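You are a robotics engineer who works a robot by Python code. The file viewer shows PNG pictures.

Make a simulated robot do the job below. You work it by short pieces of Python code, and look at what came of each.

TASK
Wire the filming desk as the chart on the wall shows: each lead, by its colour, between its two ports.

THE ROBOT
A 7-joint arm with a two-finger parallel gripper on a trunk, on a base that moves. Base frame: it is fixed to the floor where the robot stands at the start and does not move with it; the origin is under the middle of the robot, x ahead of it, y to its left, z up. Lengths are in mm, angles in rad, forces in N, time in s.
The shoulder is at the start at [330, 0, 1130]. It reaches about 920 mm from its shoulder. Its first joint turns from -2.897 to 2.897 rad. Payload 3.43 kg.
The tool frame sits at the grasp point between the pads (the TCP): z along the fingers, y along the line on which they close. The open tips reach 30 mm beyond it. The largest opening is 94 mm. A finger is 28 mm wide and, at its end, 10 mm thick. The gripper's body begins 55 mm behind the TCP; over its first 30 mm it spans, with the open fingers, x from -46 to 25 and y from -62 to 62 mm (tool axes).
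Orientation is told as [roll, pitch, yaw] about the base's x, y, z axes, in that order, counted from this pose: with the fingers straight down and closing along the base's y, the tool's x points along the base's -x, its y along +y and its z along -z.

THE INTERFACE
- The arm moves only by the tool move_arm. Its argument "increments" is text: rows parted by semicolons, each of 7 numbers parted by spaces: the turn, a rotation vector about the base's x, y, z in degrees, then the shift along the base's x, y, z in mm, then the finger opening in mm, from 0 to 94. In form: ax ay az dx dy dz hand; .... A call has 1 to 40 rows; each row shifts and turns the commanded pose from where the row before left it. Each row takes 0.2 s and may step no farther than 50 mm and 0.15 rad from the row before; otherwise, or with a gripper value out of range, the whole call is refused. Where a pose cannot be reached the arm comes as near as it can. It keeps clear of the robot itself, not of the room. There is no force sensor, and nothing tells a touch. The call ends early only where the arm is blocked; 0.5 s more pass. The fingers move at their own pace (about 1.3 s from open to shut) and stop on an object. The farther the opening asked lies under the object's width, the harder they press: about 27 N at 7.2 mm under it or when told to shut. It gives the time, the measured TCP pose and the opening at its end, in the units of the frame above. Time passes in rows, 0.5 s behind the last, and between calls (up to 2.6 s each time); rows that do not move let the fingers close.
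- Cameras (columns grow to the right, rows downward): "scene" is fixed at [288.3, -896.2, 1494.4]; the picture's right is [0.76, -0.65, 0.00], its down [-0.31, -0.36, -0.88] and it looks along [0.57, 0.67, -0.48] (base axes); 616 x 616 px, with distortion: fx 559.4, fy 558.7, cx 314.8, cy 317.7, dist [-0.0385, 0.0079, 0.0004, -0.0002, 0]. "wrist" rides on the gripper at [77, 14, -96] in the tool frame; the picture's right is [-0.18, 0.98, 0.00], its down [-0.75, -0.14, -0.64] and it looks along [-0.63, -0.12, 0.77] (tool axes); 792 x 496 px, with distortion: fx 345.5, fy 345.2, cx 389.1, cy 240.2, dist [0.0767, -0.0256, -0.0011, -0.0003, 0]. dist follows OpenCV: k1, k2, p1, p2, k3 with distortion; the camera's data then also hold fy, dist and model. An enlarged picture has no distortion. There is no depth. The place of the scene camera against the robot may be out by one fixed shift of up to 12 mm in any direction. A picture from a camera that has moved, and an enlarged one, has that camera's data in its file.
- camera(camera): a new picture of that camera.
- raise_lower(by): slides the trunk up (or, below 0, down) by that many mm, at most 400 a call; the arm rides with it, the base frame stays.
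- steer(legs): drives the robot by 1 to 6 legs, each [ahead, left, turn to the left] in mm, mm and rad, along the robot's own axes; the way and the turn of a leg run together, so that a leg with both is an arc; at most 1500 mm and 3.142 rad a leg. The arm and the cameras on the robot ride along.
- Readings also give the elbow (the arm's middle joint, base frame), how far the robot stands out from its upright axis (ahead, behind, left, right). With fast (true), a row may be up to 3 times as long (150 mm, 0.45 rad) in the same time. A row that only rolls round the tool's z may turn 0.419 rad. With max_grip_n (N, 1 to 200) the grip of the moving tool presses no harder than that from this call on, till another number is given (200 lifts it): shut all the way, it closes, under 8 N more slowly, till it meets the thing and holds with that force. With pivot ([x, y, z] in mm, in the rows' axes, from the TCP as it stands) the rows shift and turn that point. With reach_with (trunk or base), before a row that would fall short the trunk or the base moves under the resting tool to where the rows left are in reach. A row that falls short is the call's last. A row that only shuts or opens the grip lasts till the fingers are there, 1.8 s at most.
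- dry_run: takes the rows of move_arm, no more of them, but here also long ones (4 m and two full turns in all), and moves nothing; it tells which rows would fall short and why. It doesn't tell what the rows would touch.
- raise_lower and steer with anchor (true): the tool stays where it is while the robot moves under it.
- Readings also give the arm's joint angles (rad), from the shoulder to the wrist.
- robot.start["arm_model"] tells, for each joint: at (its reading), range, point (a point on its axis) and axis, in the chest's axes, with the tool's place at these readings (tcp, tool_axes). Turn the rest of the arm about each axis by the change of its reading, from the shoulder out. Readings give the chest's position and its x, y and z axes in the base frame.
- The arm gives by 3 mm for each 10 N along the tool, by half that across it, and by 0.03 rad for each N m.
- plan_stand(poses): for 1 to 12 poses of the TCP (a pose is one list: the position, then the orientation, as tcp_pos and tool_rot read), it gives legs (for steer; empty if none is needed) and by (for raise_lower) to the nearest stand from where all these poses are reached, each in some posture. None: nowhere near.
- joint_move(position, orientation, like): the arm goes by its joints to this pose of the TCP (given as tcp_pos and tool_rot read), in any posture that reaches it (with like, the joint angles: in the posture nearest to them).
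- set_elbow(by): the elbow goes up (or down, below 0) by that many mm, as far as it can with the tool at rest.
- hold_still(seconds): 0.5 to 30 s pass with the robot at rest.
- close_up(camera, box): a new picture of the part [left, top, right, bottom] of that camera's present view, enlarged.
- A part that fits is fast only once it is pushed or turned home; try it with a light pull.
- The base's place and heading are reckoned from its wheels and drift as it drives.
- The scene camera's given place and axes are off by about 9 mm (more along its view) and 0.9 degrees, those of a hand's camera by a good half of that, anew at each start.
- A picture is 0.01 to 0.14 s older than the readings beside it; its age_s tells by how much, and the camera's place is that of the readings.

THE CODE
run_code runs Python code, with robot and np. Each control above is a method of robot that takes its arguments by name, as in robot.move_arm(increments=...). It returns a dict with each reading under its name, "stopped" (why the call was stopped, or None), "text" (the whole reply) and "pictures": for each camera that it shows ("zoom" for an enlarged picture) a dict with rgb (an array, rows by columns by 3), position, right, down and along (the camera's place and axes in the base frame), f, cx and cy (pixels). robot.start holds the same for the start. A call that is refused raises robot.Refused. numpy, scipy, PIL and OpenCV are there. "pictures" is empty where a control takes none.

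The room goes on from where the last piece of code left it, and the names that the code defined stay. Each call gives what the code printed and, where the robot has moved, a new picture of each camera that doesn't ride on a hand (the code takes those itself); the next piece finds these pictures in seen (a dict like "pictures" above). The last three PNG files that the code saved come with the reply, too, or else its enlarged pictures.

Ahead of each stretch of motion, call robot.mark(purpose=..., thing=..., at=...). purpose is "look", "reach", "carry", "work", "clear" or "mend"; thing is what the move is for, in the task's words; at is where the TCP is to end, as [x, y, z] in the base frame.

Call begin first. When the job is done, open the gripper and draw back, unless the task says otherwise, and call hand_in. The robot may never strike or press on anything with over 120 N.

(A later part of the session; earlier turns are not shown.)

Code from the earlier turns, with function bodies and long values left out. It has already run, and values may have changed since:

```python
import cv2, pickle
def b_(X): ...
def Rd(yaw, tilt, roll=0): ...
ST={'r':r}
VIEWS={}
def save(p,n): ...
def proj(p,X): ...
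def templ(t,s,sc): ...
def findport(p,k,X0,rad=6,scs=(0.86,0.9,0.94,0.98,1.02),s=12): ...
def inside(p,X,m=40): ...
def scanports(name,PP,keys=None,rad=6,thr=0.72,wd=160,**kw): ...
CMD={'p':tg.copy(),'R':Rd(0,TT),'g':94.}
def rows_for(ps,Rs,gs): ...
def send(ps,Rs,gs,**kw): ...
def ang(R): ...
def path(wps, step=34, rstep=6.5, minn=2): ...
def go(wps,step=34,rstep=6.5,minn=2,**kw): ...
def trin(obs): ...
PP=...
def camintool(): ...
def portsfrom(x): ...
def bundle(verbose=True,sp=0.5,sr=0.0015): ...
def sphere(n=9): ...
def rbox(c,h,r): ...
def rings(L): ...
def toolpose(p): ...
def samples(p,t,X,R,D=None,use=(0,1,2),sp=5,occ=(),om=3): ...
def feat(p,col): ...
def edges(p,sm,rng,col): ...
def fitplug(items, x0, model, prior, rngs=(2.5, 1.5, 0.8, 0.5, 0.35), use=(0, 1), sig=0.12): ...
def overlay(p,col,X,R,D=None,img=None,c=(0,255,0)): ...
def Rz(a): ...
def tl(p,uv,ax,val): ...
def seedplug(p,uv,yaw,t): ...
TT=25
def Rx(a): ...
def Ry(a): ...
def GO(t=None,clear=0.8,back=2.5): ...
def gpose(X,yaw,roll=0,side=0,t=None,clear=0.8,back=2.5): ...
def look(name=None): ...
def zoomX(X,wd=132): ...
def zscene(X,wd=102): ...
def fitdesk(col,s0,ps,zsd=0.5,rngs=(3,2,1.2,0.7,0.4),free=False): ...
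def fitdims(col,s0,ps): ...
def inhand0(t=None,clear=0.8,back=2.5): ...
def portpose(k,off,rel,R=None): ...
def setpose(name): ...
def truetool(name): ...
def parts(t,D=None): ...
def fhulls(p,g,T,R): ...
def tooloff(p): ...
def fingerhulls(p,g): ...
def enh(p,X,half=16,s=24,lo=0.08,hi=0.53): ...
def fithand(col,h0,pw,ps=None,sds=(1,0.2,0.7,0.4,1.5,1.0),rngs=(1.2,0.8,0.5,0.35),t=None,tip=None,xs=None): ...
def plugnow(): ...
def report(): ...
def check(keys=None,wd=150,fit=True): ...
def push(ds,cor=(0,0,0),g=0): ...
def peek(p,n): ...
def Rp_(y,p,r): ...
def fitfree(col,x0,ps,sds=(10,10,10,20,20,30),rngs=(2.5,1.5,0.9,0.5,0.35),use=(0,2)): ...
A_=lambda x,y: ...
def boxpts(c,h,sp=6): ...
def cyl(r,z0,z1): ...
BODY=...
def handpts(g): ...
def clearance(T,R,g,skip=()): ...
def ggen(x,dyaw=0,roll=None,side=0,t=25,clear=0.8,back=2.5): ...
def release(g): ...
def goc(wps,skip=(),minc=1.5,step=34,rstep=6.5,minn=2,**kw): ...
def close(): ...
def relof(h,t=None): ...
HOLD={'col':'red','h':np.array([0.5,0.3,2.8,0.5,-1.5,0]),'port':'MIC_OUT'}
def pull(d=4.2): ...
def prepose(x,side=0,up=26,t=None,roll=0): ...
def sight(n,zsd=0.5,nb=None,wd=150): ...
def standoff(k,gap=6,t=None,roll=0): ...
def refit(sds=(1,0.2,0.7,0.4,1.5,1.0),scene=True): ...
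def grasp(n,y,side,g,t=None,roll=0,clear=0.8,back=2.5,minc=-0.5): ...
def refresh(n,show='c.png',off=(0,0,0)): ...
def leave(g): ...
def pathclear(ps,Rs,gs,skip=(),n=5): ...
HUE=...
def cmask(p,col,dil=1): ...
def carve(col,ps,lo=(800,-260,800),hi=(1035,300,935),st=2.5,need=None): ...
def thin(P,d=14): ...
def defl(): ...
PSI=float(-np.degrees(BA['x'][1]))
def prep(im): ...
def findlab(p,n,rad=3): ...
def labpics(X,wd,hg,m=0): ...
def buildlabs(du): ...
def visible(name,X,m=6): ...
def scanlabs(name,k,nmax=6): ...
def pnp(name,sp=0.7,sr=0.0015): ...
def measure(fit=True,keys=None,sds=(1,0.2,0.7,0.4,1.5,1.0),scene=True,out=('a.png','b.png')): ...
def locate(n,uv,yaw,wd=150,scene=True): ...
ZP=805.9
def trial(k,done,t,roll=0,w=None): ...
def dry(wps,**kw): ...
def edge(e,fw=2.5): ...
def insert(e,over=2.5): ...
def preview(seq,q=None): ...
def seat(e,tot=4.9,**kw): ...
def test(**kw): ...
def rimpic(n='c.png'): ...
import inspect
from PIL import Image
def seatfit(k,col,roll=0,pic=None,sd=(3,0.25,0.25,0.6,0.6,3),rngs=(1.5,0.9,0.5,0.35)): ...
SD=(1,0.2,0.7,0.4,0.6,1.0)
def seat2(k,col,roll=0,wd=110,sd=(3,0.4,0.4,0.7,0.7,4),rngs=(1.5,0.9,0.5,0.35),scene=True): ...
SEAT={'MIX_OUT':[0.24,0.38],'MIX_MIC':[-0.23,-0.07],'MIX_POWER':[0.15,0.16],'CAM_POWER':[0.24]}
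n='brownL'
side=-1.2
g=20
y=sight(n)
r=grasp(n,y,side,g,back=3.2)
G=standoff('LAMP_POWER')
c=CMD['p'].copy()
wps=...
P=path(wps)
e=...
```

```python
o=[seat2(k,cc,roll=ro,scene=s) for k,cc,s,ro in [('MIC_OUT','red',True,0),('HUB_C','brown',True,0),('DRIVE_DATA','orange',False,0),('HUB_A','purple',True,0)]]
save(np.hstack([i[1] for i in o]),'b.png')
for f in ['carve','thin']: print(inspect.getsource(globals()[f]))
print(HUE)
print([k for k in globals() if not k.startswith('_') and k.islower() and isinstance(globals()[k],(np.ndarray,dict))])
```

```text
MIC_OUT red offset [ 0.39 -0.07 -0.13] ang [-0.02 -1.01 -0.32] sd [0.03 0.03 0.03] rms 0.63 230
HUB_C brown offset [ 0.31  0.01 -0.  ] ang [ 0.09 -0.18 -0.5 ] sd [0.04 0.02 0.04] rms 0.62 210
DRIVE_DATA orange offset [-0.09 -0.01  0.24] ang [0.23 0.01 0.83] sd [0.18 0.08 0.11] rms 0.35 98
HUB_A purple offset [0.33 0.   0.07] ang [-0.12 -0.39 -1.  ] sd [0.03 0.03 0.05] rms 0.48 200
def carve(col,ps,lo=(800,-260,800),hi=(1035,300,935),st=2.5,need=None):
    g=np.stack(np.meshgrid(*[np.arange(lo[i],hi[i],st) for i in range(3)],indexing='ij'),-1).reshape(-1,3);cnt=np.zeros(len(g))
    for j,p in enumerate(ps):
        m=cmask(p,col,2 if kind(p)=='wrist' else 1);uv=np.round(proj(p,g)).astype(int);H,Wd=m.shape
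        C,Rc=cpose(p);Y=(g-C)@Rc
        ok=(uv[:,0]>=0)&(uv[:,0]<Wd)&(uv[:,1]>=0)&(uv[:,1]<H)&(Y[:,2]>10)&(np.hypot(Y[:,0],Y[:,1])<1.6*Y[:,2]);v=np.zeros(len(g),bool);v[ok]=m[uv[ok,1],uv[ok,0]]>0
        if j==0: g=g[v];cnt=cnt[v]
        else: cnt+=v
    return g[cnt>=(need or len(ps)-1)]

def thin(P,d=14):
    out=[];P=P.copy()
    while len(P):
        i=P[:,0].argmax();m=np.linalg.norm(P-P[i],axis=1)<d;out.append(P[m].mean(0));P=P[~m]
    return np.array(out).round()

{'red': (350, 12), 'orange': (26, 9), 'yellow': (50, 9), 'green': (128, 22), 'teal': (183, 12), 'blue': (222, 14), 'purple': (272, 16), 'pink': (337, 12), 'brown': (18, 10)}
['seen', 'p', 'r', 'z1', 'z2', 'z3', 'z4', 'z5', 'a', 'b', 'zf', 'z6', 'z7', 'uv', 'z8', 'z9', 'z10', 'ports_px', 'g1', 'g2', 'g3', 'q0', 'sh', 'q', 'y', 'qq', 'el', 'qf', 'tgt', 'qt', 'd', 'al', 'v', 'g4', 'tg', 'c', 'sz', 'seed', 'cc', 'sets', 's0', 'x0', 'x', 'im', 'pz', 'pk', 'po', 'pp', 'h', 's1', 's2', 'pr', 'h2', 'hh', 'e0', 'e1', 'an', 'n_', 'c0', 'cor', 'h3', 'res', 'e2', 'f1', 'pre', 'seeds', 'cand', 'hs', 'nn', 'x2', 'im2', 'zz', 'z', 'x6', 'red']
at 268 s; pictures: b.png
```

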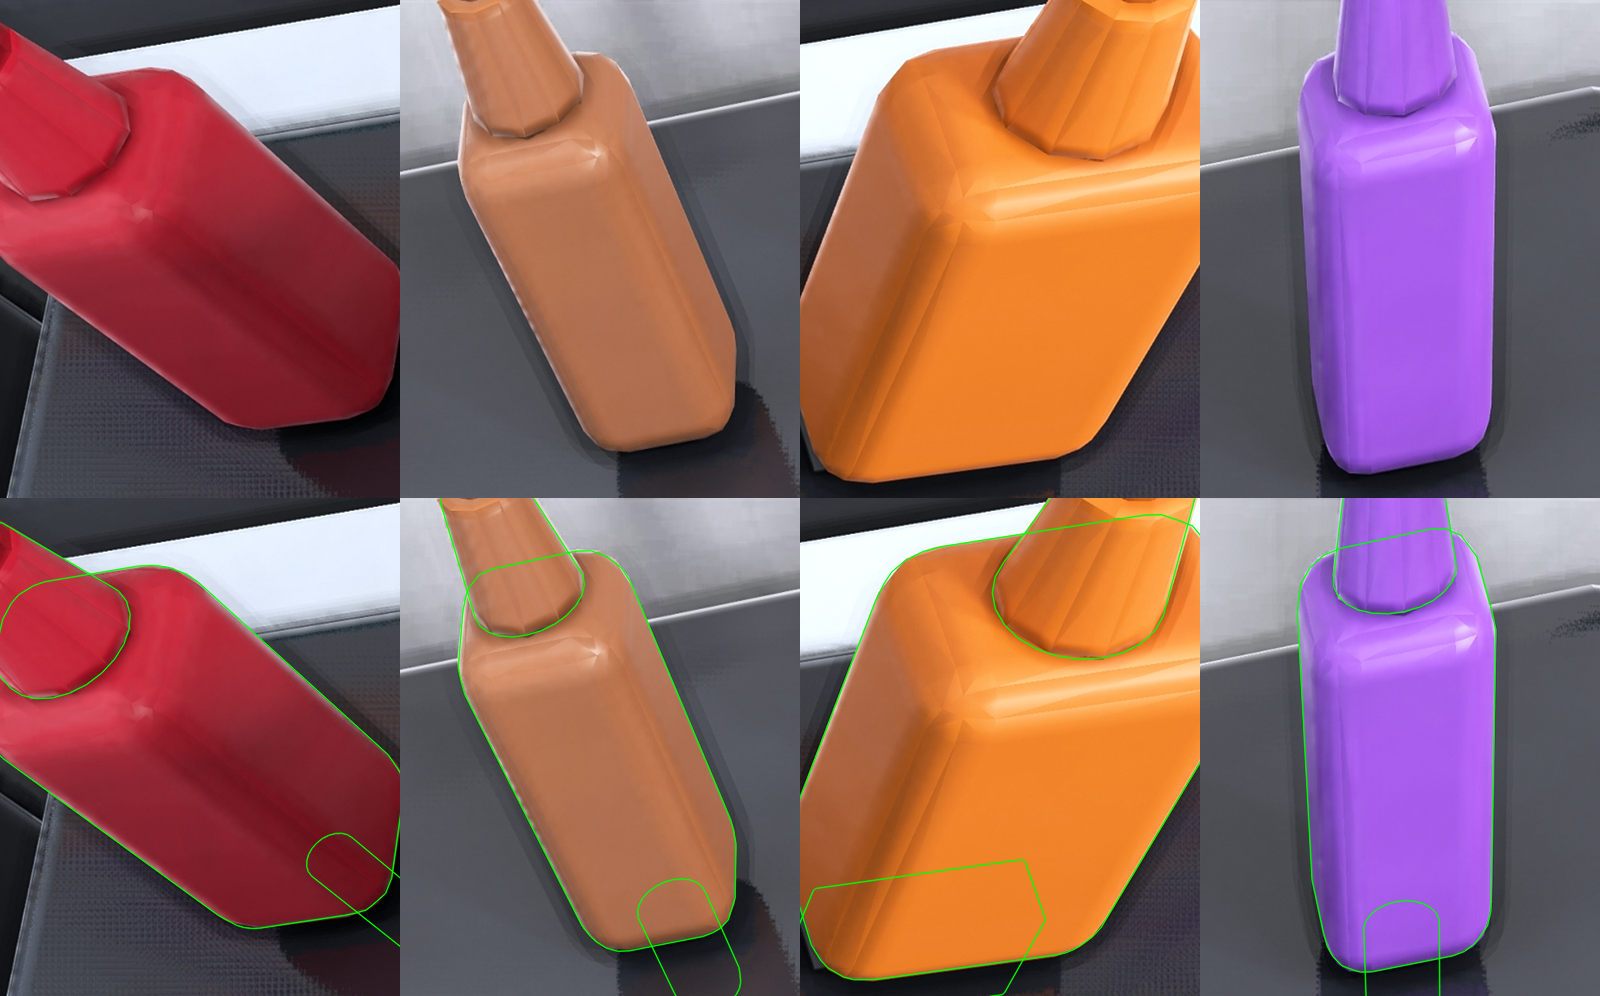

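```python
SEAT.update(MIC_OUT=[0.12,0.39],HUB_C=[0.31],HUB_A=[0.13,0.33],DRIVE_DATA=[-0.09])
Sn=robot.close_up(camera='scene',box=[280,300,430,450])['pictures']['zoom'];save(Sn,'a.png')
f=lambda v:VIEWS[v]['full']
OR=carve('orange',[f('v67'),f('v87')],lo=(880,90,800),hi=(1035,260,935),st=2)
print('orange 67/87',thin(OR,10).tolist())
OR2=carve('orange',[Sn,f('v67')],lo=(860,90,800),hi=(1035,260,935),st=2)
print('orange scene/67',thin(OR2,12).tolist())
OR3=carve('orange',[Sn,f('v86')],lo=(860,90,800),hi=(1035,260,935),st=2)
print('orange scene/86',thin(OR3,12).tolist())
PU=carve('purple',[Sn,f('v76')],lo=(840,40,800),hi=(1035,260,935),st=2)
print('purple scene/76',thin(PU,16).tolist())
PU2=carve('purple',[Sn,f('v67')],lo=(840,40,800),hi=(1035,260,935),st=2)
print('purple scene/67',thin(PU2,16).tolist())
save(np.vstack([f('v67')['rgb'],f('v76')['rgb']]),'b.png')
```

```text
orange 67/87 [[1031.0, 123.0, 917.0], [1033.0, 126.0, 924.0], [1022.0, 124.0, 915.0], [1013.0, 126.0, 912.0], [1006.0, 130.0, 907.0], [999.0, 135.0, 900.0], [997.0, 139.0, 897.0], [993.0, 146.0, 910.0], [992.0, 148.0, 915.0]]
orange scene/67 [[1031.0, 123.0, 917.0], [1027.0, 127.0, 915.0], [1031.0, 216.0, 841.0], [1034.0, 212.0, 850.0], [1029.0, 222.0, 840.0], [1016.0, 124.0, 912.0], [1017.0, 216.0, 837.0], [1010.0, 124.0, 905.0], [1006.0, 130.0, 907.0], [1008.0, 215.0, 836.0], [1003.0, 130.0, 897.0], [998.0, 136.0, 892.0], [998.0, 137.0, 899.0], [993.0, 143.0, 889.0], [989.0, 152.0, 881.0], [988.0, 160.0, 874.0], [984.0, 172.0, 864.0], [983.0, 177.0, 860.0]]
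orange scene/86 [[971.0, 250.0, 801.0], [962.0, 247.0, 803.0], [952.0, 242.0, 807.0], [952.0, 250.0, 801.0], [942.0, 236.0, 811.0], [942.0, 247.0, 803.0], [933.0, 230.0, 815.0], [932.0, 242.0, 806.0], [932.0, 249.0, 801.0], [928.0, 223.0, 805.0], [923.0, 224.0, 818.0], [922.0, 236.0, 810.0], [922.0, 245.0, 802.0], [919.0, 228.0, 802.0], [917.0, 217.0, 810.0], [914.0, 228.0, 813.0], [912.0, 238.0, 803.0], [909.0, 224.0, 805.0], [908.0, 211.0, 815.0], [903.0, 232.0, 804.0], [900.0, 219.0, 811.0], [898.0, 206.0, 820.0], [898.0, 228.0, 807.0], [891.0, 199.0, 826.0], [894.0, 212.0, 816.0], [886.0, 192.0, 830.0]]
purple scene/76 [[1026.0, 127.0, 804.0], [1011.0, 119.0, 809.0], [998.0, 111.0, 814.0], [995.0, 124.0, 805.0], [986.0, 102.0, 820.0], [982.0, 116.0, 811.0], [977.0, 127.0, 803.0], [974.0, 95.0, 826.0], [970.0, 108.0, 817.0], [965.0, 120.0, 809.0], [960.0, 130.0, 803.0], [962.0, 89.0, 830.0], [957.0, 102.0, 822.0], [954.0, 114.0, 814.0], [949.0, 126.0, 807.0], [949.0, 91.0, 830.0], [941.0, 135.0, 803.0], [943.0, 107.0, 820.0], [940.0, 118.0, 814.0], [928.0, 132.0, 809.0], [926.0, 147.0, 803.0], [921.0, 122.0, 817.0], [916.0, 140.0, 810.0], [911.0, 155.0, 805.0], [909.0, 130.0, 817.0], [901.0, 145.0, 814.0], [898.0, 162.0, 807.0], [889.0, 155.0, 815.0], [888.0, 174.0, 809.0], [885.0, 145.0, 821.0], [883.0, 165.0, 818.0], [879.0, 153.0, 824.0]]
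purple scene/67 [[1027.0, 85.0, 837.0], [1027.0, 118.0, 809.0], [1029.0, 201.0, 916.0], [1011.0, 86.0, 834.0], [1011.0, 118.0, 808.0], [1011.0, 200.0, 914.0], [999.0, 89.0, 831.0], [1002.0, 116.0, 810.0], [995.0, 198.0, 912.0], [983.0, 180.0, 923.0], [985.0, 197.0, 910.0], [972.0, 178.0, 920.0], [964.0, 195.0, 907.0], [958.0, 179.0, 917.0]]
at 268 s; pictures: a.png, b.png
```

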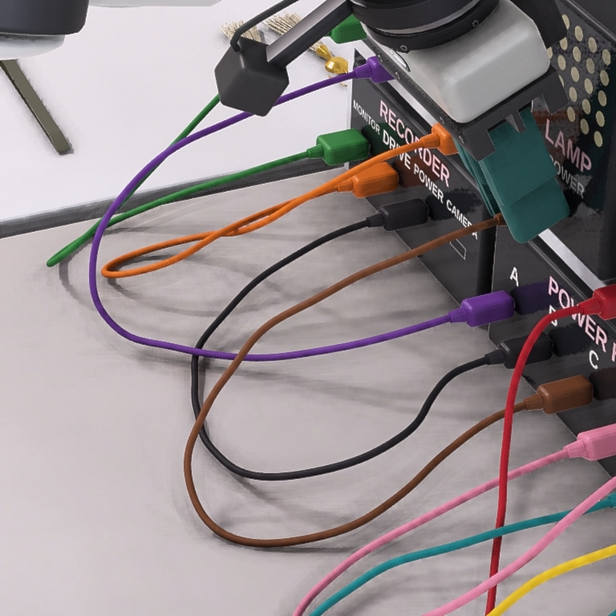

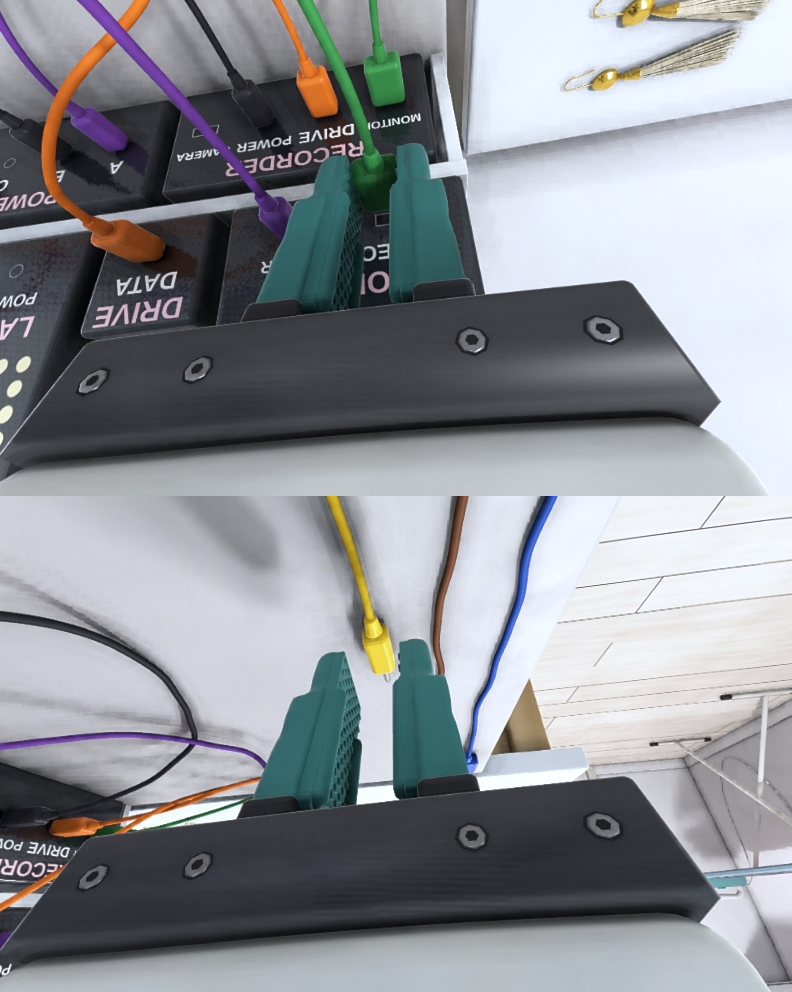

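```python
from scipy.interpolate import PchipInterpolator as PI_
oc=np.array([(1032,124,917),(1022,124,915),(1013,126,912),(1006,130,907),(999,136,898),(993,143,889),(989,152,881),(987,160,874),(984,172,864),(980,185,852),(970,203,836),(945,222,818)],float)
s=np.r_[0,np.cumsum(np.linalg.norm(np.diff(oc,axis=0),axis=1))];OC=PI_(s,oc)(np.arange(0,s[-1],2))
from PIL import ImageDraw
ims=[]
for t in (35,42,48):
    rel=relof(np.array([0.2,0.2,0.2,0.4,0,0]),t);R=Rd(PSI,t);T=portpose('REC_CAM',0,rel,R)
    print(t,T.round(1),clearance(T,R,18)[:4])
    Gd=gpose((724,253.7,ZP),90,0,0,t);print('   pick',Gd.round(1),clearance(Gd,Rd(90,t),27)[:3])
    im=Image.new('RGB',(640,560),'white');dr=ImageDraw.Draw(im);m=lambda p:((p[0]-870)*3,(980-p[2])*3)
    for nme,P in handpts(18).items():
        Q=(T+P@R.T)[:,[0,2]].astype(np.float32);hh=cv2.convexHull(Q)[:,0];dr.polygon([m((a,0,b)) for a,b in hh],outline='black')
    for k,cc in [('REC_CAM','blue'),('DRIVE_DATA','orange')]:
        p=PP[k];dr.rectangle([m(p+[-26,0,6]),m(p+[0,0,-6])],outline=cc);dr.rectangle([m(p+[-33.5,0,3.5]),m(p+[-26,0,-3.5])],outline=cc)
    dr.line([m(p) for p in OC if p[1]<168],fill='red',width=6);dr.line([m(p) for p in OC if p[1]>=168],fill='orange',width=4);dr.line([m((1065,0,980)),m((1065,0,800)),m((870,0,800))],fill='gray')
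    ims.append(np.array(im))
save(np.hstack(ims),'a.png')
```

```text
35 [1033.3  139.9  865.2] [(2.6, 'tip', 'rack'), (8.4, 'motor', 'DRIVE_DATA_r'), (9.7, 'rail', 'DRIVE_DATA_r'), (10.4, 'fing', 'DRIVE_DATA_r')]
   pick [724.  222.5 833.3] [(1.1, 'tip', 'desk'), (22.4, 'fing', 'desk'), (38.1, 'tip', 'tableL')]
42 [1031.5  139.9  864.3] [(2.6, 'tip', 'rack'), (13.1, 'motor', 'DRIVE_DATA_r'), (13.2, 'tip', 'REC_POWER'), (15.7, 'tip', 'REC_POWER_r')]
   pick [724.  220.7 832.4] [(1.1, 'tip', 'desk'), (20.2, 'fing', 'desk'), (29.9, 'cam', 'desk')]
48 [1030.3  139.9  863.1] [(2.6, 'tip', 'rack'), (13.2, 'tip', 'REC_POWER'), (15.7, 'tip', 'REC_POWER_r'), (15.8, 'fing', 'REC_POWER_r')]
   pick [724.  219.5 831.2] [(1.1, 'tip', 'desk'), (14.7, 'cam', 'desk'), (18.1, 'fing', 'desk')]
at 268 s; pictures: a.png
```

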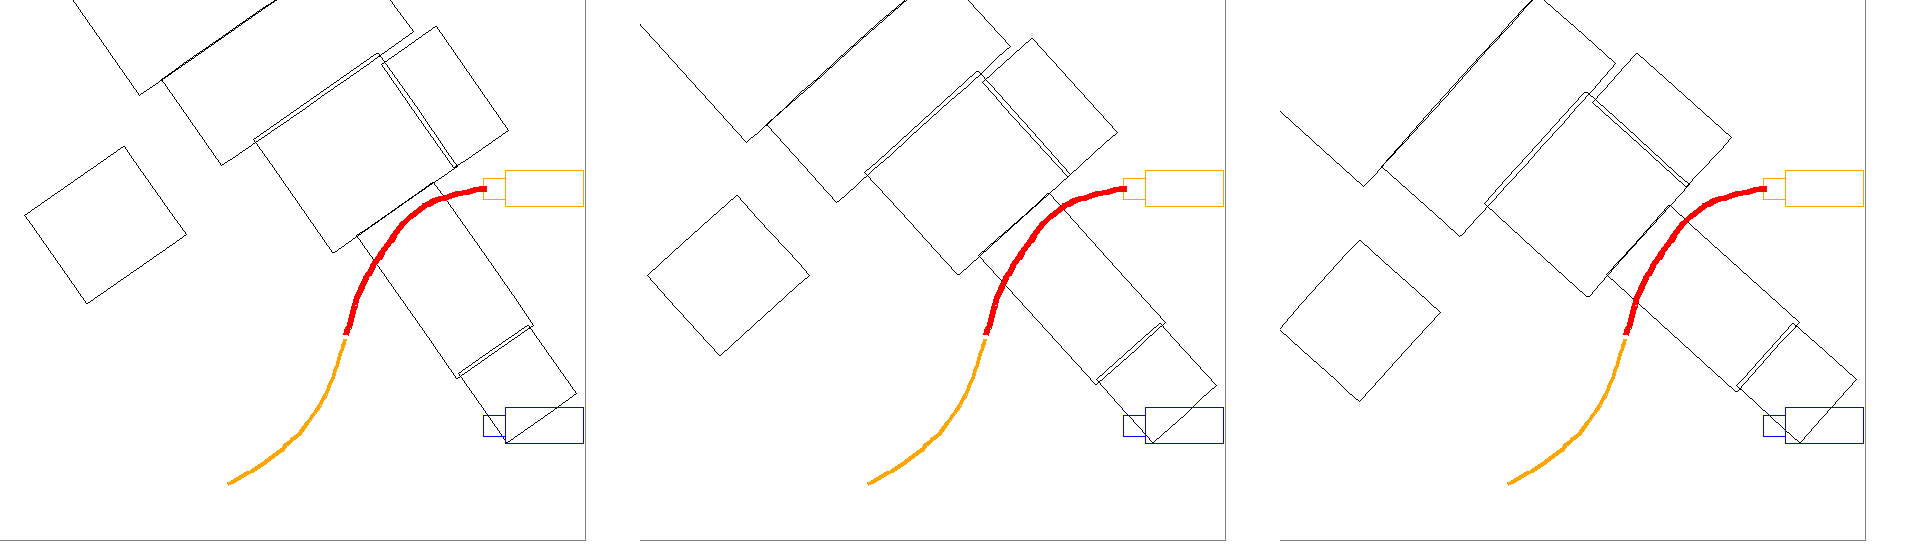

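```python
n='blueL';x=refresh(n);print(x);tt=45;g=28;side=0;c=CMD['p'].copy()
pre=prepose(x,side,up=28,t=tt);print(pre)
wps=[(c+[-11,0,24],(PSI,TT),20),(np.array([975,58,985.]),(8,27),22),(np.array([868,115,975.]),(42,33),g),(np.array([760,182,915.]),(80,42),g),(pre,(x[2],tt),g)]
P=path(wps,step=38);print(preview(list(zip(P[0],P[1])))[[0,4,8,12,-1]]);pathclear(*P,skip=('LAMP_POWER',))
Gd=gpose((x[0],x[1],ZP),x[2],0,side,tt)
dry(wps+[(Gd,(x[2],tt),g)],step=38)
rel=relof(np.array([0.2,0.2,0.2,0.4,0,0]),tt);Gp=portpose('REC_CAM',0,rel,Rd(PSI,tt))
def longdry(seq):
    ps=[s[0] for s in seq];Rs=[Rd(*s[1]) for s in seq]
    print(robot.dry_run(increments='; '.join(rows_for(ps,Rs,[20]*len(ps))))['text'][:500])
base=[(np.array([868,115,975.]),(42,33)),(Gd,(90,tt)),(np.array([850,150,940.]),(30,tt)),(np.array([940,135,890.]),(PSI,tt)),(Gp,(PSI,tt)),(np.array([930,120,960.]),(-10,38)),(np.array([820,10,960.]),(-60,30))]
for yw in (-100,-112):
    seq=base+[(gpose((735,-135,ZP),yw),(yw,25))];longdry(seq)
    ps=[];Rs=[];prev=(CMD['p'],np.r_[ang(CMD['R'])[:2]])
    for p_,a_ in seq:
        for s_ in np.linspace(0,1,9)[1:]:
            ps.append(prev[0]+(p_-prev[0])*s_);Rs.append(Rd(*(prev[1]+(np.array(a_)-prev[1])*s_)))
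        prev=(p_,np.array(a_,float))
    print(preview(list(zip(ps,Rs)))[7::8])
```

```text
fit blue [724.01 253.54  89.92 805.89  -0.04  -0.26] sd [0.05 0.16 0.17 0.05 0.23 0.26] rms 0.87 76
[724.01 253.54  89.92]
[723.94 209.93 859.81]
[[ 0.79  1.57 -1.98  1.84  1.01 -1.01  1.28]
 [ 0.99  1.62 -2.02  2.25  0.8  -0.93  1.19]
 [ 1.06  1.61 -2.14  2.4   0.66 -0.72  0.9 ]
 [ 1.03  1.58 -2.33  2.41  0.57 -0.43  0.56]
 [ 0.92  1.43 -2.5   2.28  0.48 -0.26  0.34]]
clear [(8.5, 'tip', 'lamp', 0), (17.7, 'motor', 'lamp', 0), (18.5, 'fing', 'lamp', 0), (29.1, 'tip', 'desk', 16), (30.3, 'tip', 'drive', 0)] of 17
every row is in reach
every row is in reach
[[ 1.04  1.62 -2.11  2.37  0.69 -0.76  0.96]
 [ 0.89  1.37 -2.53  2.2   0.39 -0.24  0.4 ]
 [ 1.19  1.06 -2.14  2.39  0.2  -1.1   0.96]
 [ 0.97  0.82 -1.94  2.03  0.02 -1.34  1.23]
 [ 0.75  0.87 -1.77  1.69  0.12 -1.14  1.23]
 [ 0.86  0.87 -1.72  2.17  0.24 -1.71  1.31]
 [ 1.02  0.62 -1.63  2.31  0.13 -2.31  1.74]
 [ 1.73  0.39 -1.96  2.11 -0.04 -2.13  1.96]]
every row is in reach
[[ 1.04  1.62 -2.11  2.37  0.69 -0.76  0.96]
 [ 0.89  1.37 -2.53  2.2   0.39 -0.24  0.4 ]
 [ 1.19  1.06 -2.14  2.39  0.2  -1.1   0.96]
 [ 0.97  0.82 -1.94  2.03  0.02 -1.34  1.23]
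 [ 0.75  0.87 -1.77  1.69  0.12 -1.14  1.23]
 [ 0.86  0.87 -1.72  2.17  0.24 -1.71  1.31]
 [ 1.02  0.62 -1.63  2.31  0.13 -2.31  1.74]
 [ 1.58  0.32 -1.75  2.03 -0.07 -2.2   2.06]]
at 268 s; pictures: scene, c.png
```

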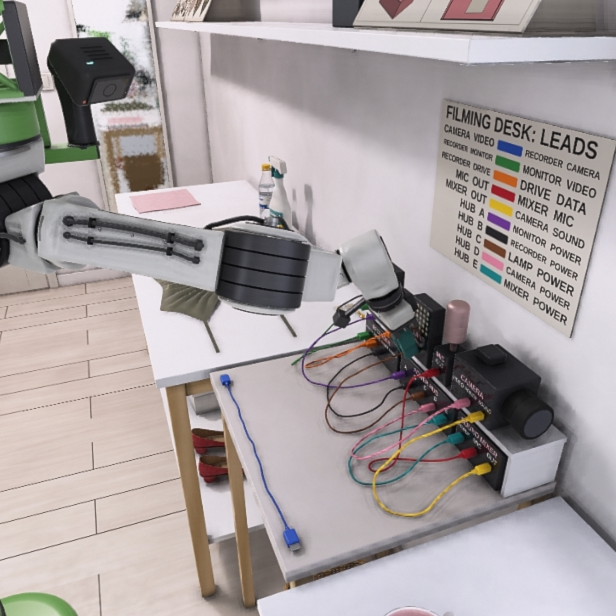

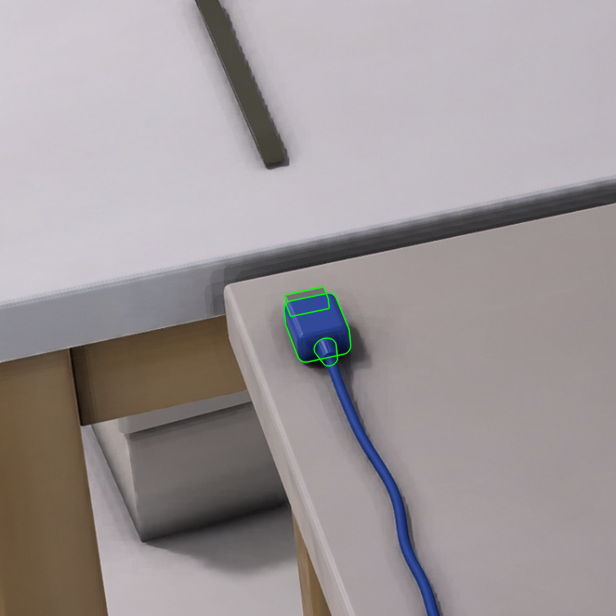

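```python
leave(20)
robot.mark(purpose='reach',thing='left plug of the blue lead',at=list(b_(pre)))
goc(wps,skip=('LAMP_POWER',),step=38);y=sight(n,zsd=0.35)
zz=zscene(np.array([724,110,850.]),140);save(zz,'c.png')
```

```text
t 268.6 stopped None tcp [1035.65   45.91  944.1 ] err [-1.43 -3.13 -1.06] [ 0.16 -0.27  0.18] w 20.0 q [ 0.78  1.55 -1.99  1.8   0.99 -0.98  1.27] el [ 709. -180. 1238.] ch 1261.5
clear [(7.9, 'tip', 'lamp', 0), (17.1, 'motor', 'lamp', 0), (17.9, 'fing', 'lamp', 0), (26.9, 'tip', 'drive', 0), (27.5, 'fing', 'drive', 0)] of 17
t 272.5 stopped None tcp [723.77 207.81 860.  ] err [-0.18 -2.12  0.19] [-0.14  0.08  0.21] w 27.8 q [ 0.93  1.44 -2.5   2.29  0.51 -0.26  0.32] el [ 665. -218. 1183.] ch 1259.6
v91 tool [722.37 207.94 860.36] err [-1.57 -1.98  0.55] [ 0.14 -0.14 -0.02]
fit blue [723.15 254.5   90.5  806.16   0.01   0.17] sd [0.03 0.22 0.12 0.09 0.2  0.22] rms 0.47 106
tool-relative; was [724.01 253.54  89.92]
at 272 s; pictures: scene, a.png, b.png, c.png
```

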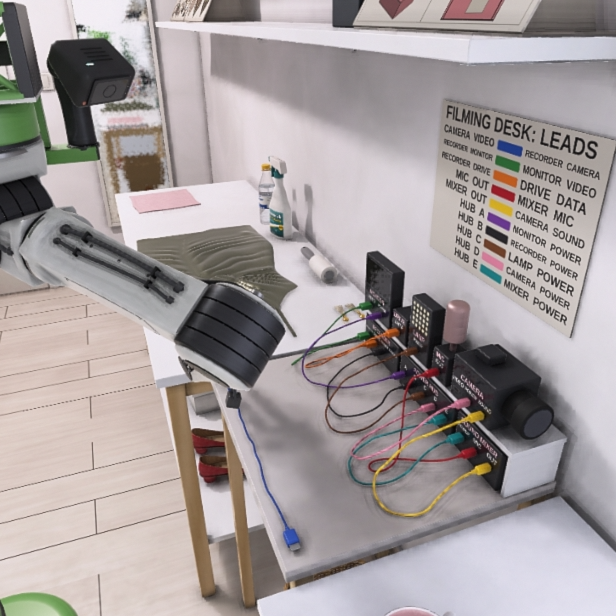

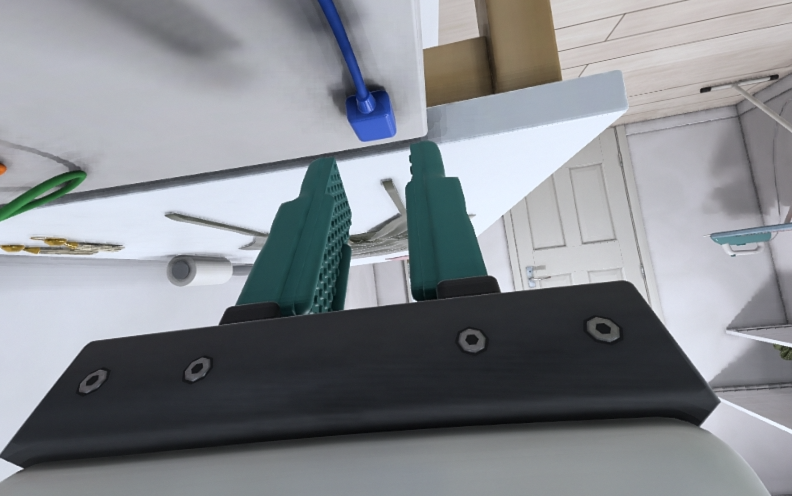

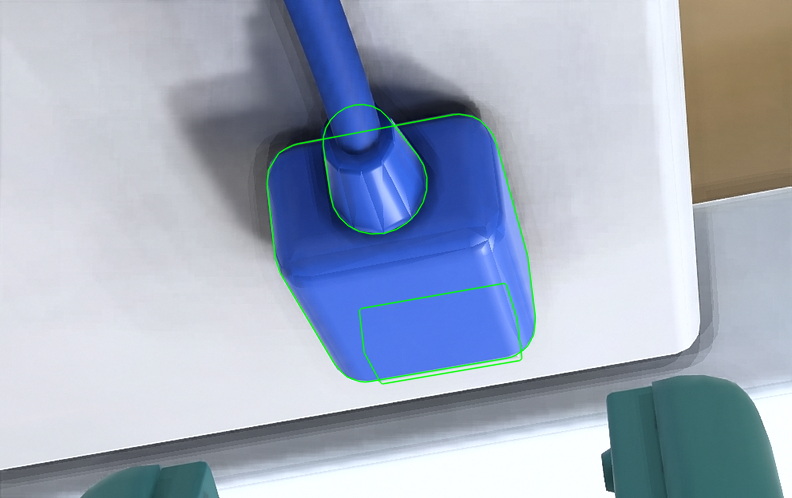

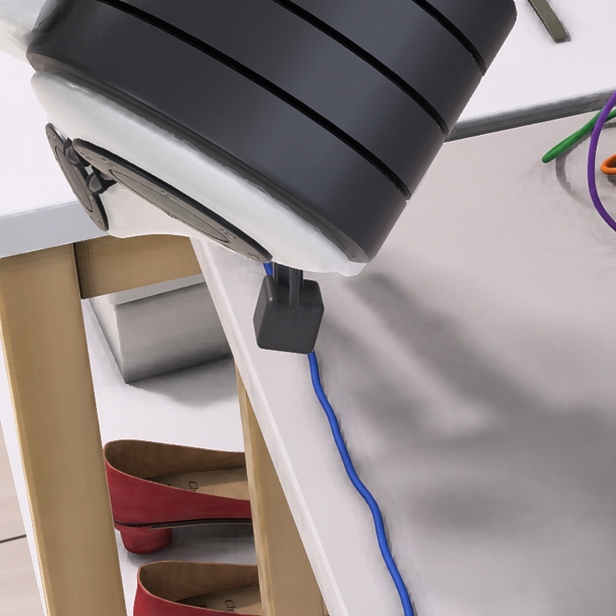

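```python
T1,R1=ST['T'],ST['R'];im=zz['rgb'].copy()
P=T1+BODY['cam']@R1.T;hh=cv2.convexHull(proj(zz,P).astype(np.float32))[:,0];cv2.polylines(im,[hh.astype(np.int32)],True,(0,255,0),1)
print(P.min(0),P.max(0))
save(cv2.resize(im[200:420,180:400],None,fx=3,fy=3,interpolation=cv2.INTER_CUBIC),'a.png')
Sn=robot.close_up(camera='scene',box=[280,290,450,460])['pictures']['zoom'];save(Sn,'b.png')
o=[seatfit(k,cc) for k,cc in [('LAMP_POWER','brown'),('DRIVE_DATA','orange'),('MON_POWER','purple'),('MON_VIDEO','green')]]
o2=[seatfit(k,cc) for k,cc in [('REC_MON','green'),('REC_DRIVE','orange'),('REC_POWER','black'),('HUB_B','black')]]
save(np.vstack([np.hstack([i[1] for i in o]),np.hstack([i[1] for i in o2])]),'c.png')
```

```text
[687.48  48.14 850.78] [723.54 101.92 904.52]
LAMP_POWER brown offset [ 0.06  0.02 -0.01] ang [ 0.84 -0.15 -2.13] rms 0.62 98
DRIVE_DATA orange offset [0.05 0.06 0.12] ang [ 0.32 -0.16  1.34] rms 0.66 93
MON_POWER purple offset [ 0.2  -0.02 -0.03] ang [ 0.45 -0.01 -2.43] rms 0.63 89
MON_VIDEO green offset [ 0.3  -0.01 -0.08] ang [ 0.69  0.05 -1.09] rms 0.55 87
REC_MON green offset [ 0.29  0.01 -0.03] ang [ 0.13  0.31 -1.19] rms 0.62 83
REC_DRIVE orange offset [ 0.21 -0.04 -0.06] ang [ 0.33  0.53 -1.82] rms 0.78 84
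REC_POWER black offset [0.2  0.09 0.08] ang [  0.07  -0.28 -15.1 ] rms 0.92 87
HUB_B black offset [0.16 0.05 0.  ] ang [ -0.08  -0.39 -16.62] rms 1.00 94
at 272 s; pictures: a.png, b.png, c.png
```

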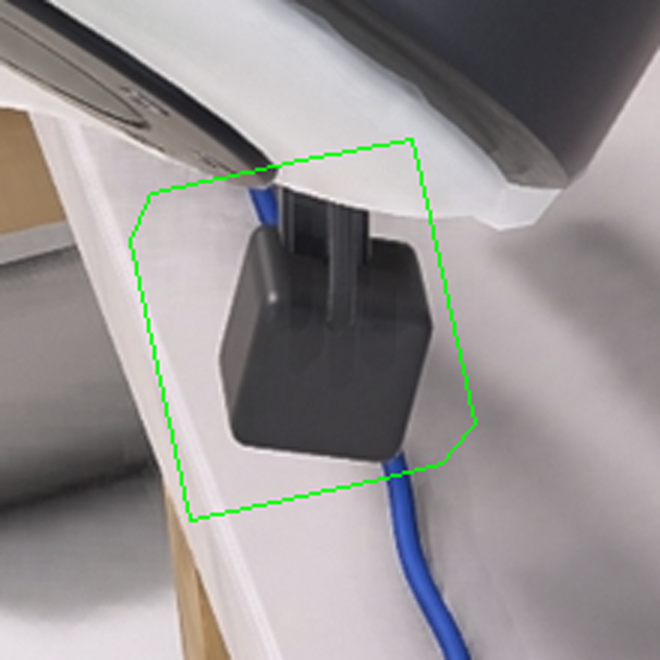

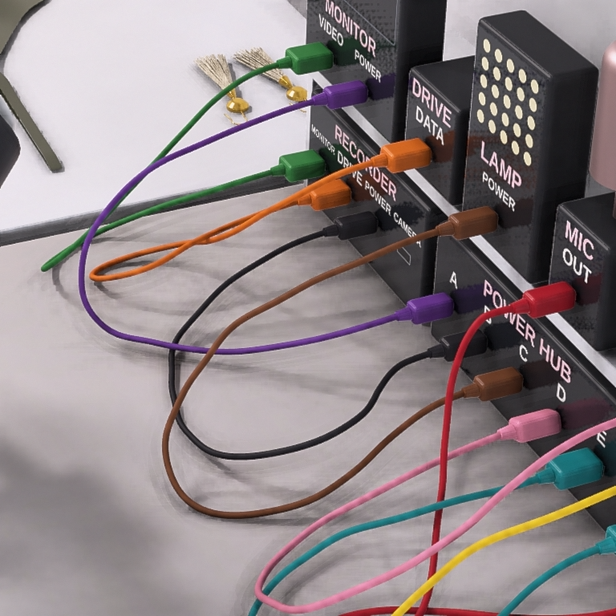

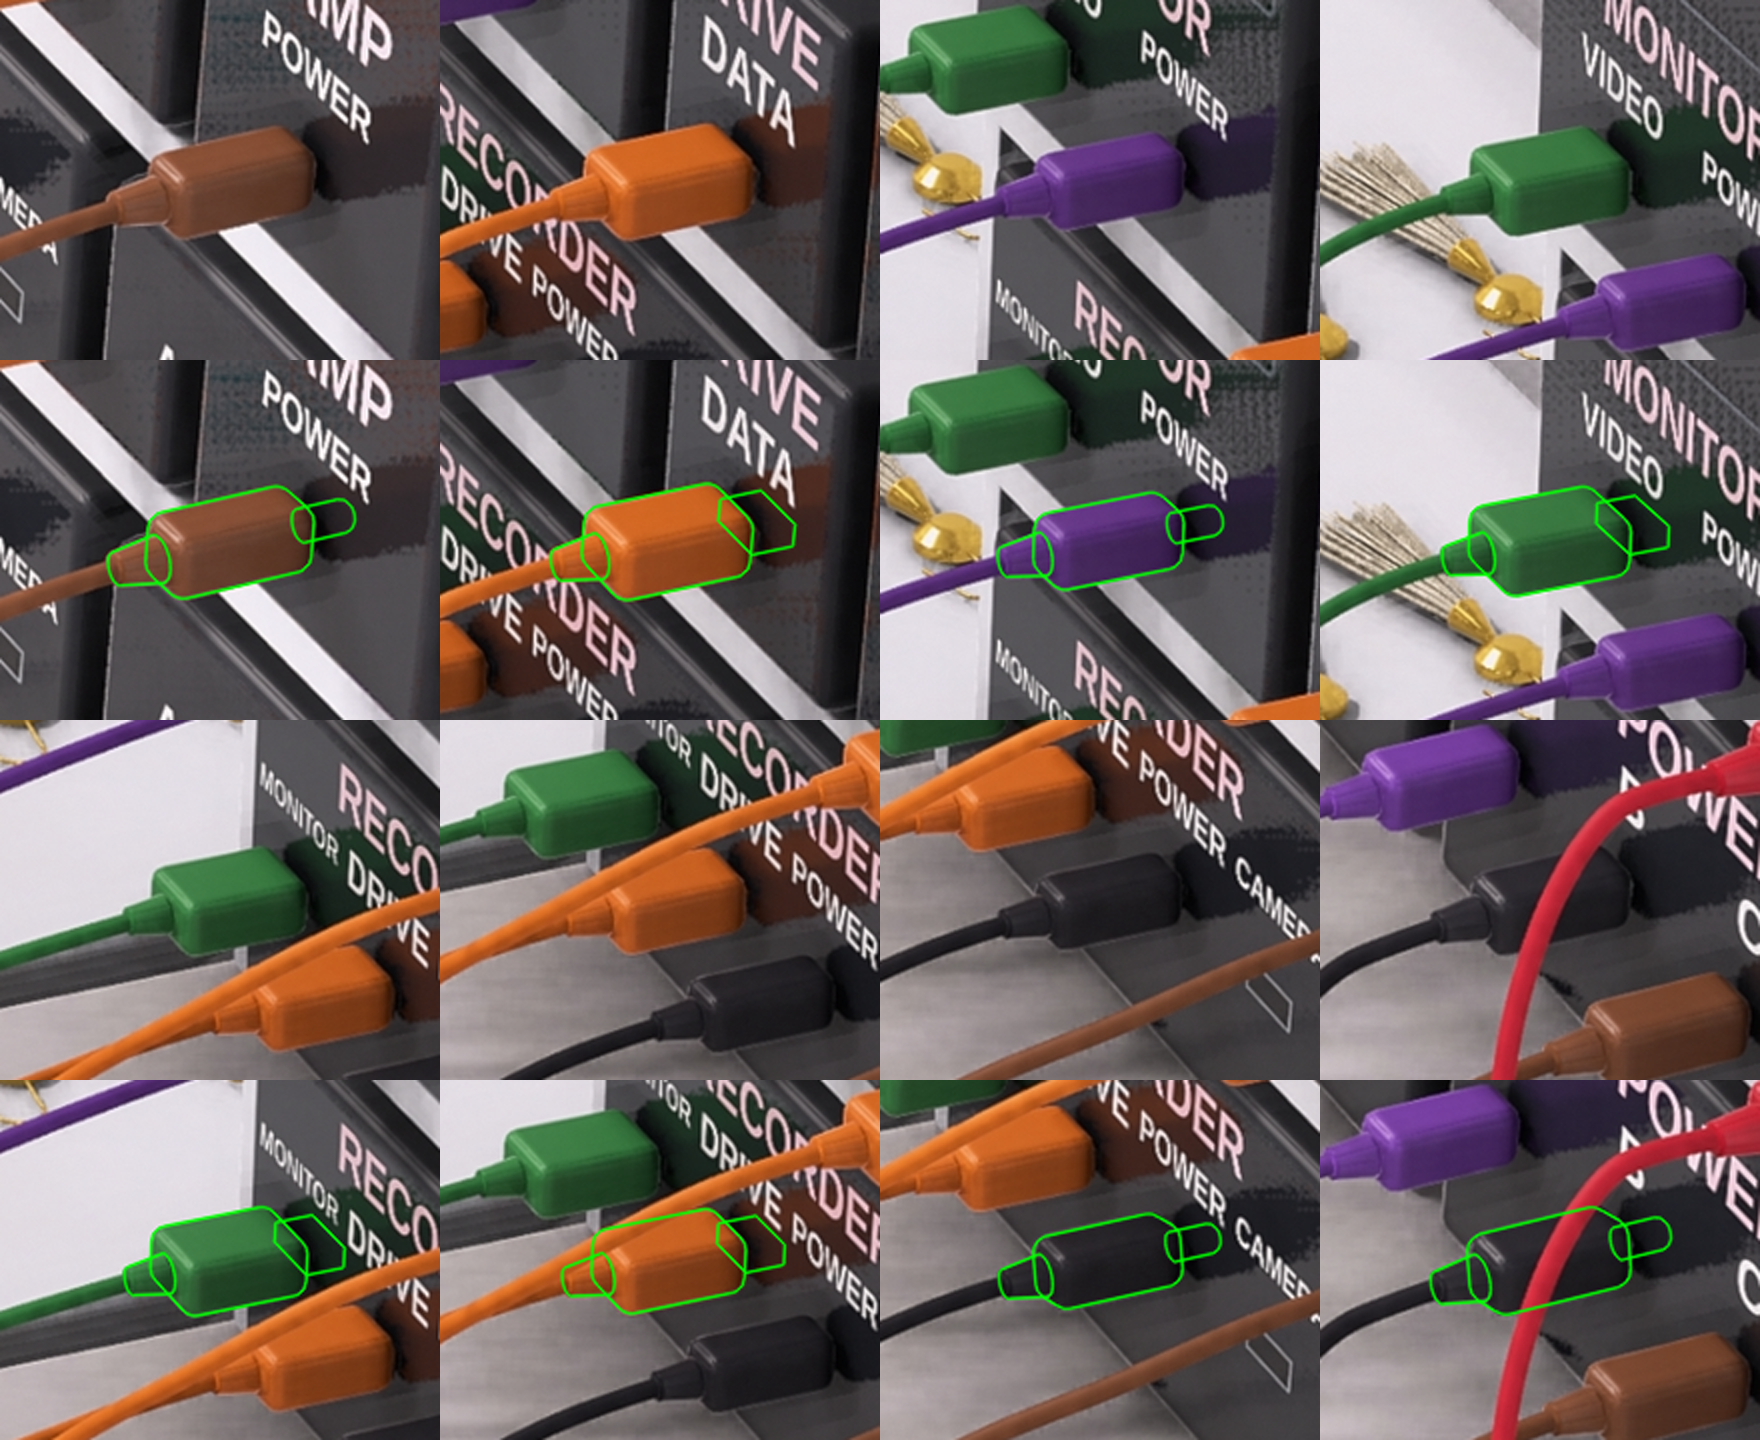

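```python
SEAT.update(LAMP_POWER=[0.06],DRIVE_DATA=[-0.09,0.05],MON_POWER=[0.2],MON_VIDEO=[0.3],REC_MON=[0.29],REC_DRIVE=[0.21],REC_POWER=[0.2])
y[3]-=0.1;r=grasp(n,y,side,g,t=tt,back=2.5,clear=0.6)
assert 17<r['gripper_width']<19
G=standoff('REC_CAM');c=CMD['p'].copy();print(G)
wps=[(c+[6,-2,28],(y[2]-3,tt),0),(np.array([790,188,925.]),(55,tt),0),(np.array([865,146,942.]),(18,tt),0),(np.array([922,133,908.]),(2,tt),0),(np.array([955,133,878.]),(PSI,tt),0)]
P=path(wps);pathclear(*P);dry(wps+[(G,(PSI,tt),0)]);print(preview(list(zip(P[0],P[1])))[[0,5,10,-1]])
print([ (round(float(min(np.linalg.norm((p+Q@R.T)[:,None]-OC[None],axis=2).min() for Q in handpts(18).values())),1)) for p,R in zip(P[0][-6:],P[1][-6:])])
look();X,B=plugnow();pz=zoomX(X+B@[-12,0,0],150);h,rel,im=fithand('blue',HOLD['h'],pz,None,sds=SD,t=tt);save(im,'b.png')
```

```text
clear [(0.5, 'tip', 'desk', 3), (18.5, 'fing', 'desk', 3), (21.7, 'cam', 'desk', 3), (36.2, 'tip', 'tableL', 3), (52.8, 'rail', 'desk', 3)] of 4
t 273.6 stopped None tcp [724.31 218.6  831.4 ] err [-0.7  -4.28  0.17] [-0.02 -0.08 -0.02] w 27.8 q [ 0.9   1.37 -2.51  2.22  0.5  -0.26  0.29] el [ 663. -210. 1159.] ch 1259.6
t 274.4 stopped None tcp [724.57 218.48 831.4 ] err [-0.45 -4.4   0.17] [-0.02 -0.08 -0.02] w 17.9 q [ 0.9   1.37 -2.51  2.22  0.5  -0.26  0.29] el [ 663. -210. 1159.] ch 1259.6
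[1017.04  139.79  863.54]
clear [(13.6, 'tip', 'desk', 0), (31.6, 'fing', 'desk', 0), (34.8, 'cam', 'desk', 0), (41.7, 'tip', 'tableL', 0), (56.1, 'tip', 'REC_POWER_r', 16)] of 17
every row is in reach
[[ 0.91  1.37 -2.48  2.25  0.5  -0.29  0.32]
 [ 1.17  1.22 -2.28  2.43  0.36 -0.75  0.65]
 [ 1.19  0.99 -2.14  2.4   0.16 -1.2   0.98]
 [ 0.95  0.81 -1.91  1.96  0.02 -1.29  1.22]]
[105.1, 87.7, 61.3, 30.6, 10.1, 9.6]
v92 tool [724.45 218.44 830.41] err [-0.57 -4.44 -0.82] [-0.14  0.02 -0.06]
hand blue [1.03 0.18 0.75 0.26 0.6  0.06] sd [0.48 0.11 0.11 0.25 0.25 0.34] rms 0.50 65
at 274 s; pictures: scene, b.png
```

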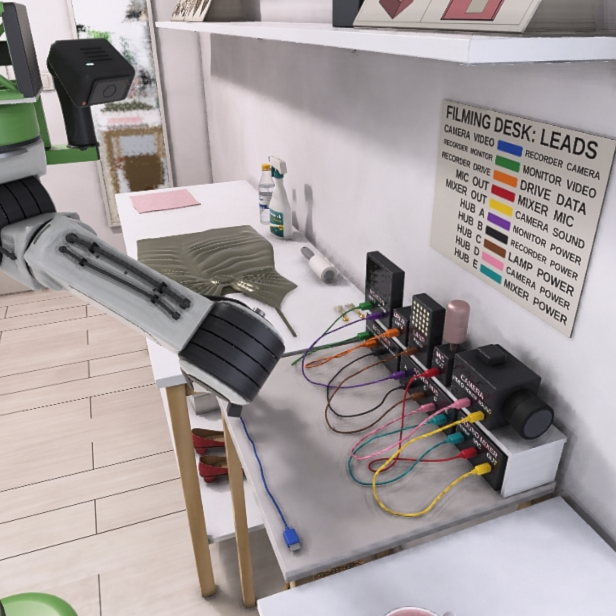

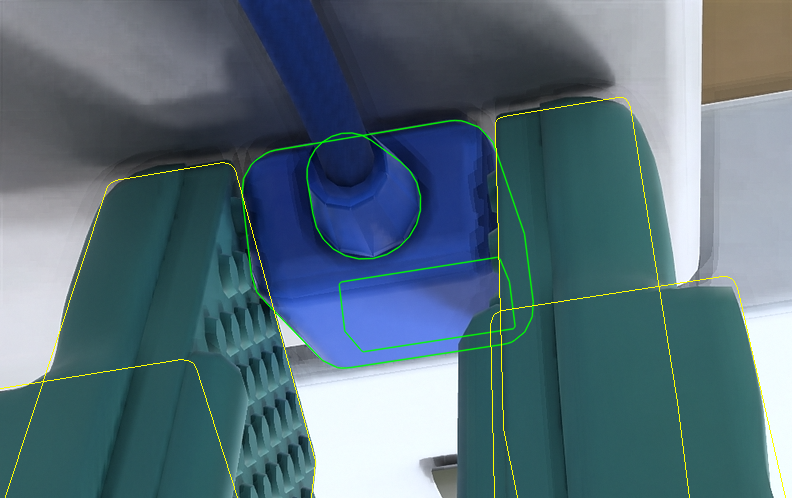

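```python
HOLD['h']=np.array([1.6,0.18,0.7,0.26,0.3,0.06]);HOLD['rel']=relof(HOLD['h'],tt);G=standoff('REC_CAM')
robot.mark(purpose='carry',thing='blue lead to RECORDER CAMERA',at=list(b_(G)))
goc(wps,minc=-0.5);look();save(VIEWS[ST['v']]['full'],'a.png')
zz=zscene(np.array([960,130,860.]),130);save(zz,'b.png')
```

```text
clear [(13.6, 'tip', 'desk', 0), (31.6, 'fing', 'desk', 0), (34.8, 'cam', 'desk', 0), (41.7, 'tip', 'tableL', 0), (56.1, 'tip', 'REC_POWER_r', 16)] of 17
t 278.2 stopped None tcp [954.26 129.21 875.7 ] err [-0.74 -3.79 -2.3 ] [0.04 0.08 0.26] w 17.9 q [ 0.96  0.82 -1.93  1.96  0.03 -1.28  1.23] el [ 600. -138. 1000.] ch 1261.2
v93 tool [954.6  129.3  876.78] err [-0.4  -3.7  -1.22] [ 0.13 -0.03  0.01]
at 278 s; pictures: scene, a.png, b.png
```

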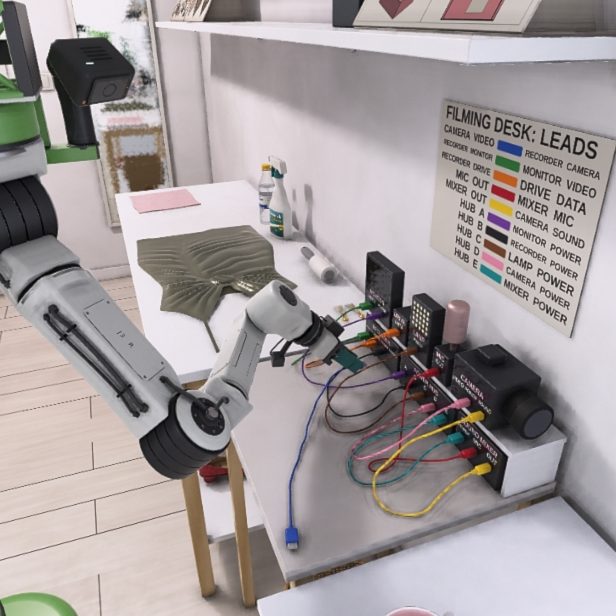

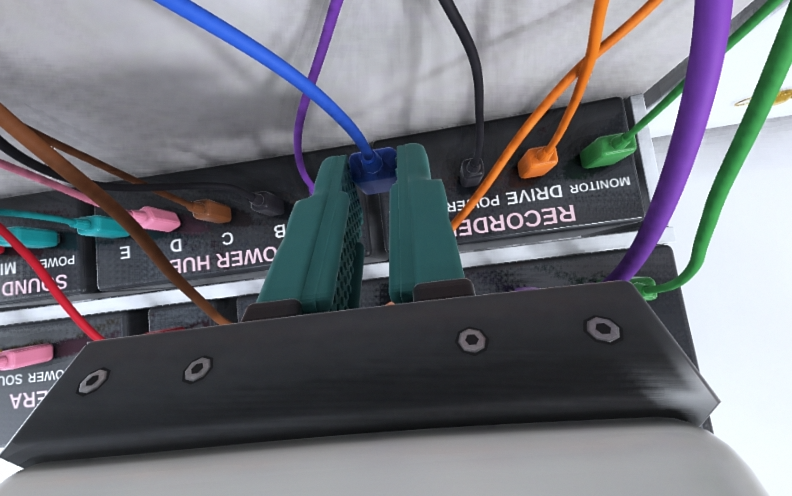

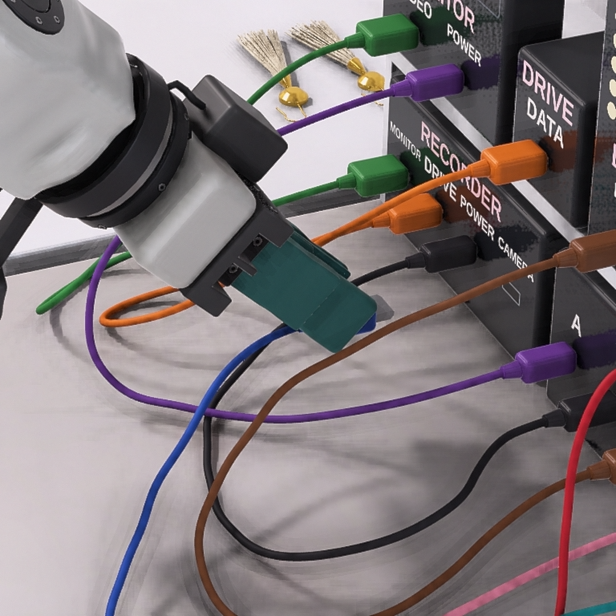

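```python
Gc=G+[-0.5,3.2,1.2]
goc([(np.array([978,138,867.5]),(PSI,tt),0),(Gc+[-12,-0.5,0],(PSI,tt),0),(Gc,(PSI,tt),0)],step=16);e=measure(sds=(1,0.2,0.7,0.6,1.5,1.0))
zz=zscene(np.array([1000,140,880.]),102);save(zz,'c.png')
```

```text
clear [(10.1, 'tip', 'REC_POWER', 5), (12.5, 'tip', 'REC_POWER_r', 5), (18.5, 'tip', 'rack', 5), (25.7, 'fing', 'REC_POWER_r', 5), (27.1, 'motor', 'DRIVE_DATA_r', 5)] of 6
t 279.9 stopped None tcp [1013.35  139.94  863.7 ] err [-1.59 -3.06 -0.74] [0.04 0.08 0.26] w 17.9 q [ 0.79  0.86 -1.81  1.75  0.1  -1.17  1.24] el [ 642. -115. 1009.] ch 1259.6
v94 tool [1012.22  139.81  863.68] err [-2.72 -3.2  -0.76] [ 0.18 -0.04 -0.05]
rims [] labels ['REC_DRIVE', 'HUB_B', 'REC_MON', 'HUB_C', 'HUB_D']
pnp 5 [ 1.01 -0.07 -0.14] [-0.  0. -0.] res 1.45
hand blue [ 1.52  0.21  0.65  0.36  0.39 -0.32] sd [0.05 0.05 0.03 0.2  0.11 0.27] rms 0.60 115
plug front [-16.3    0.07   0.22] tip [-8.3   0.15  0.16] yaw,pitch,roll [ 0.53  0.43 -0.36]
at 280 s; pictures: scene, b.png, a.png, c.png
```

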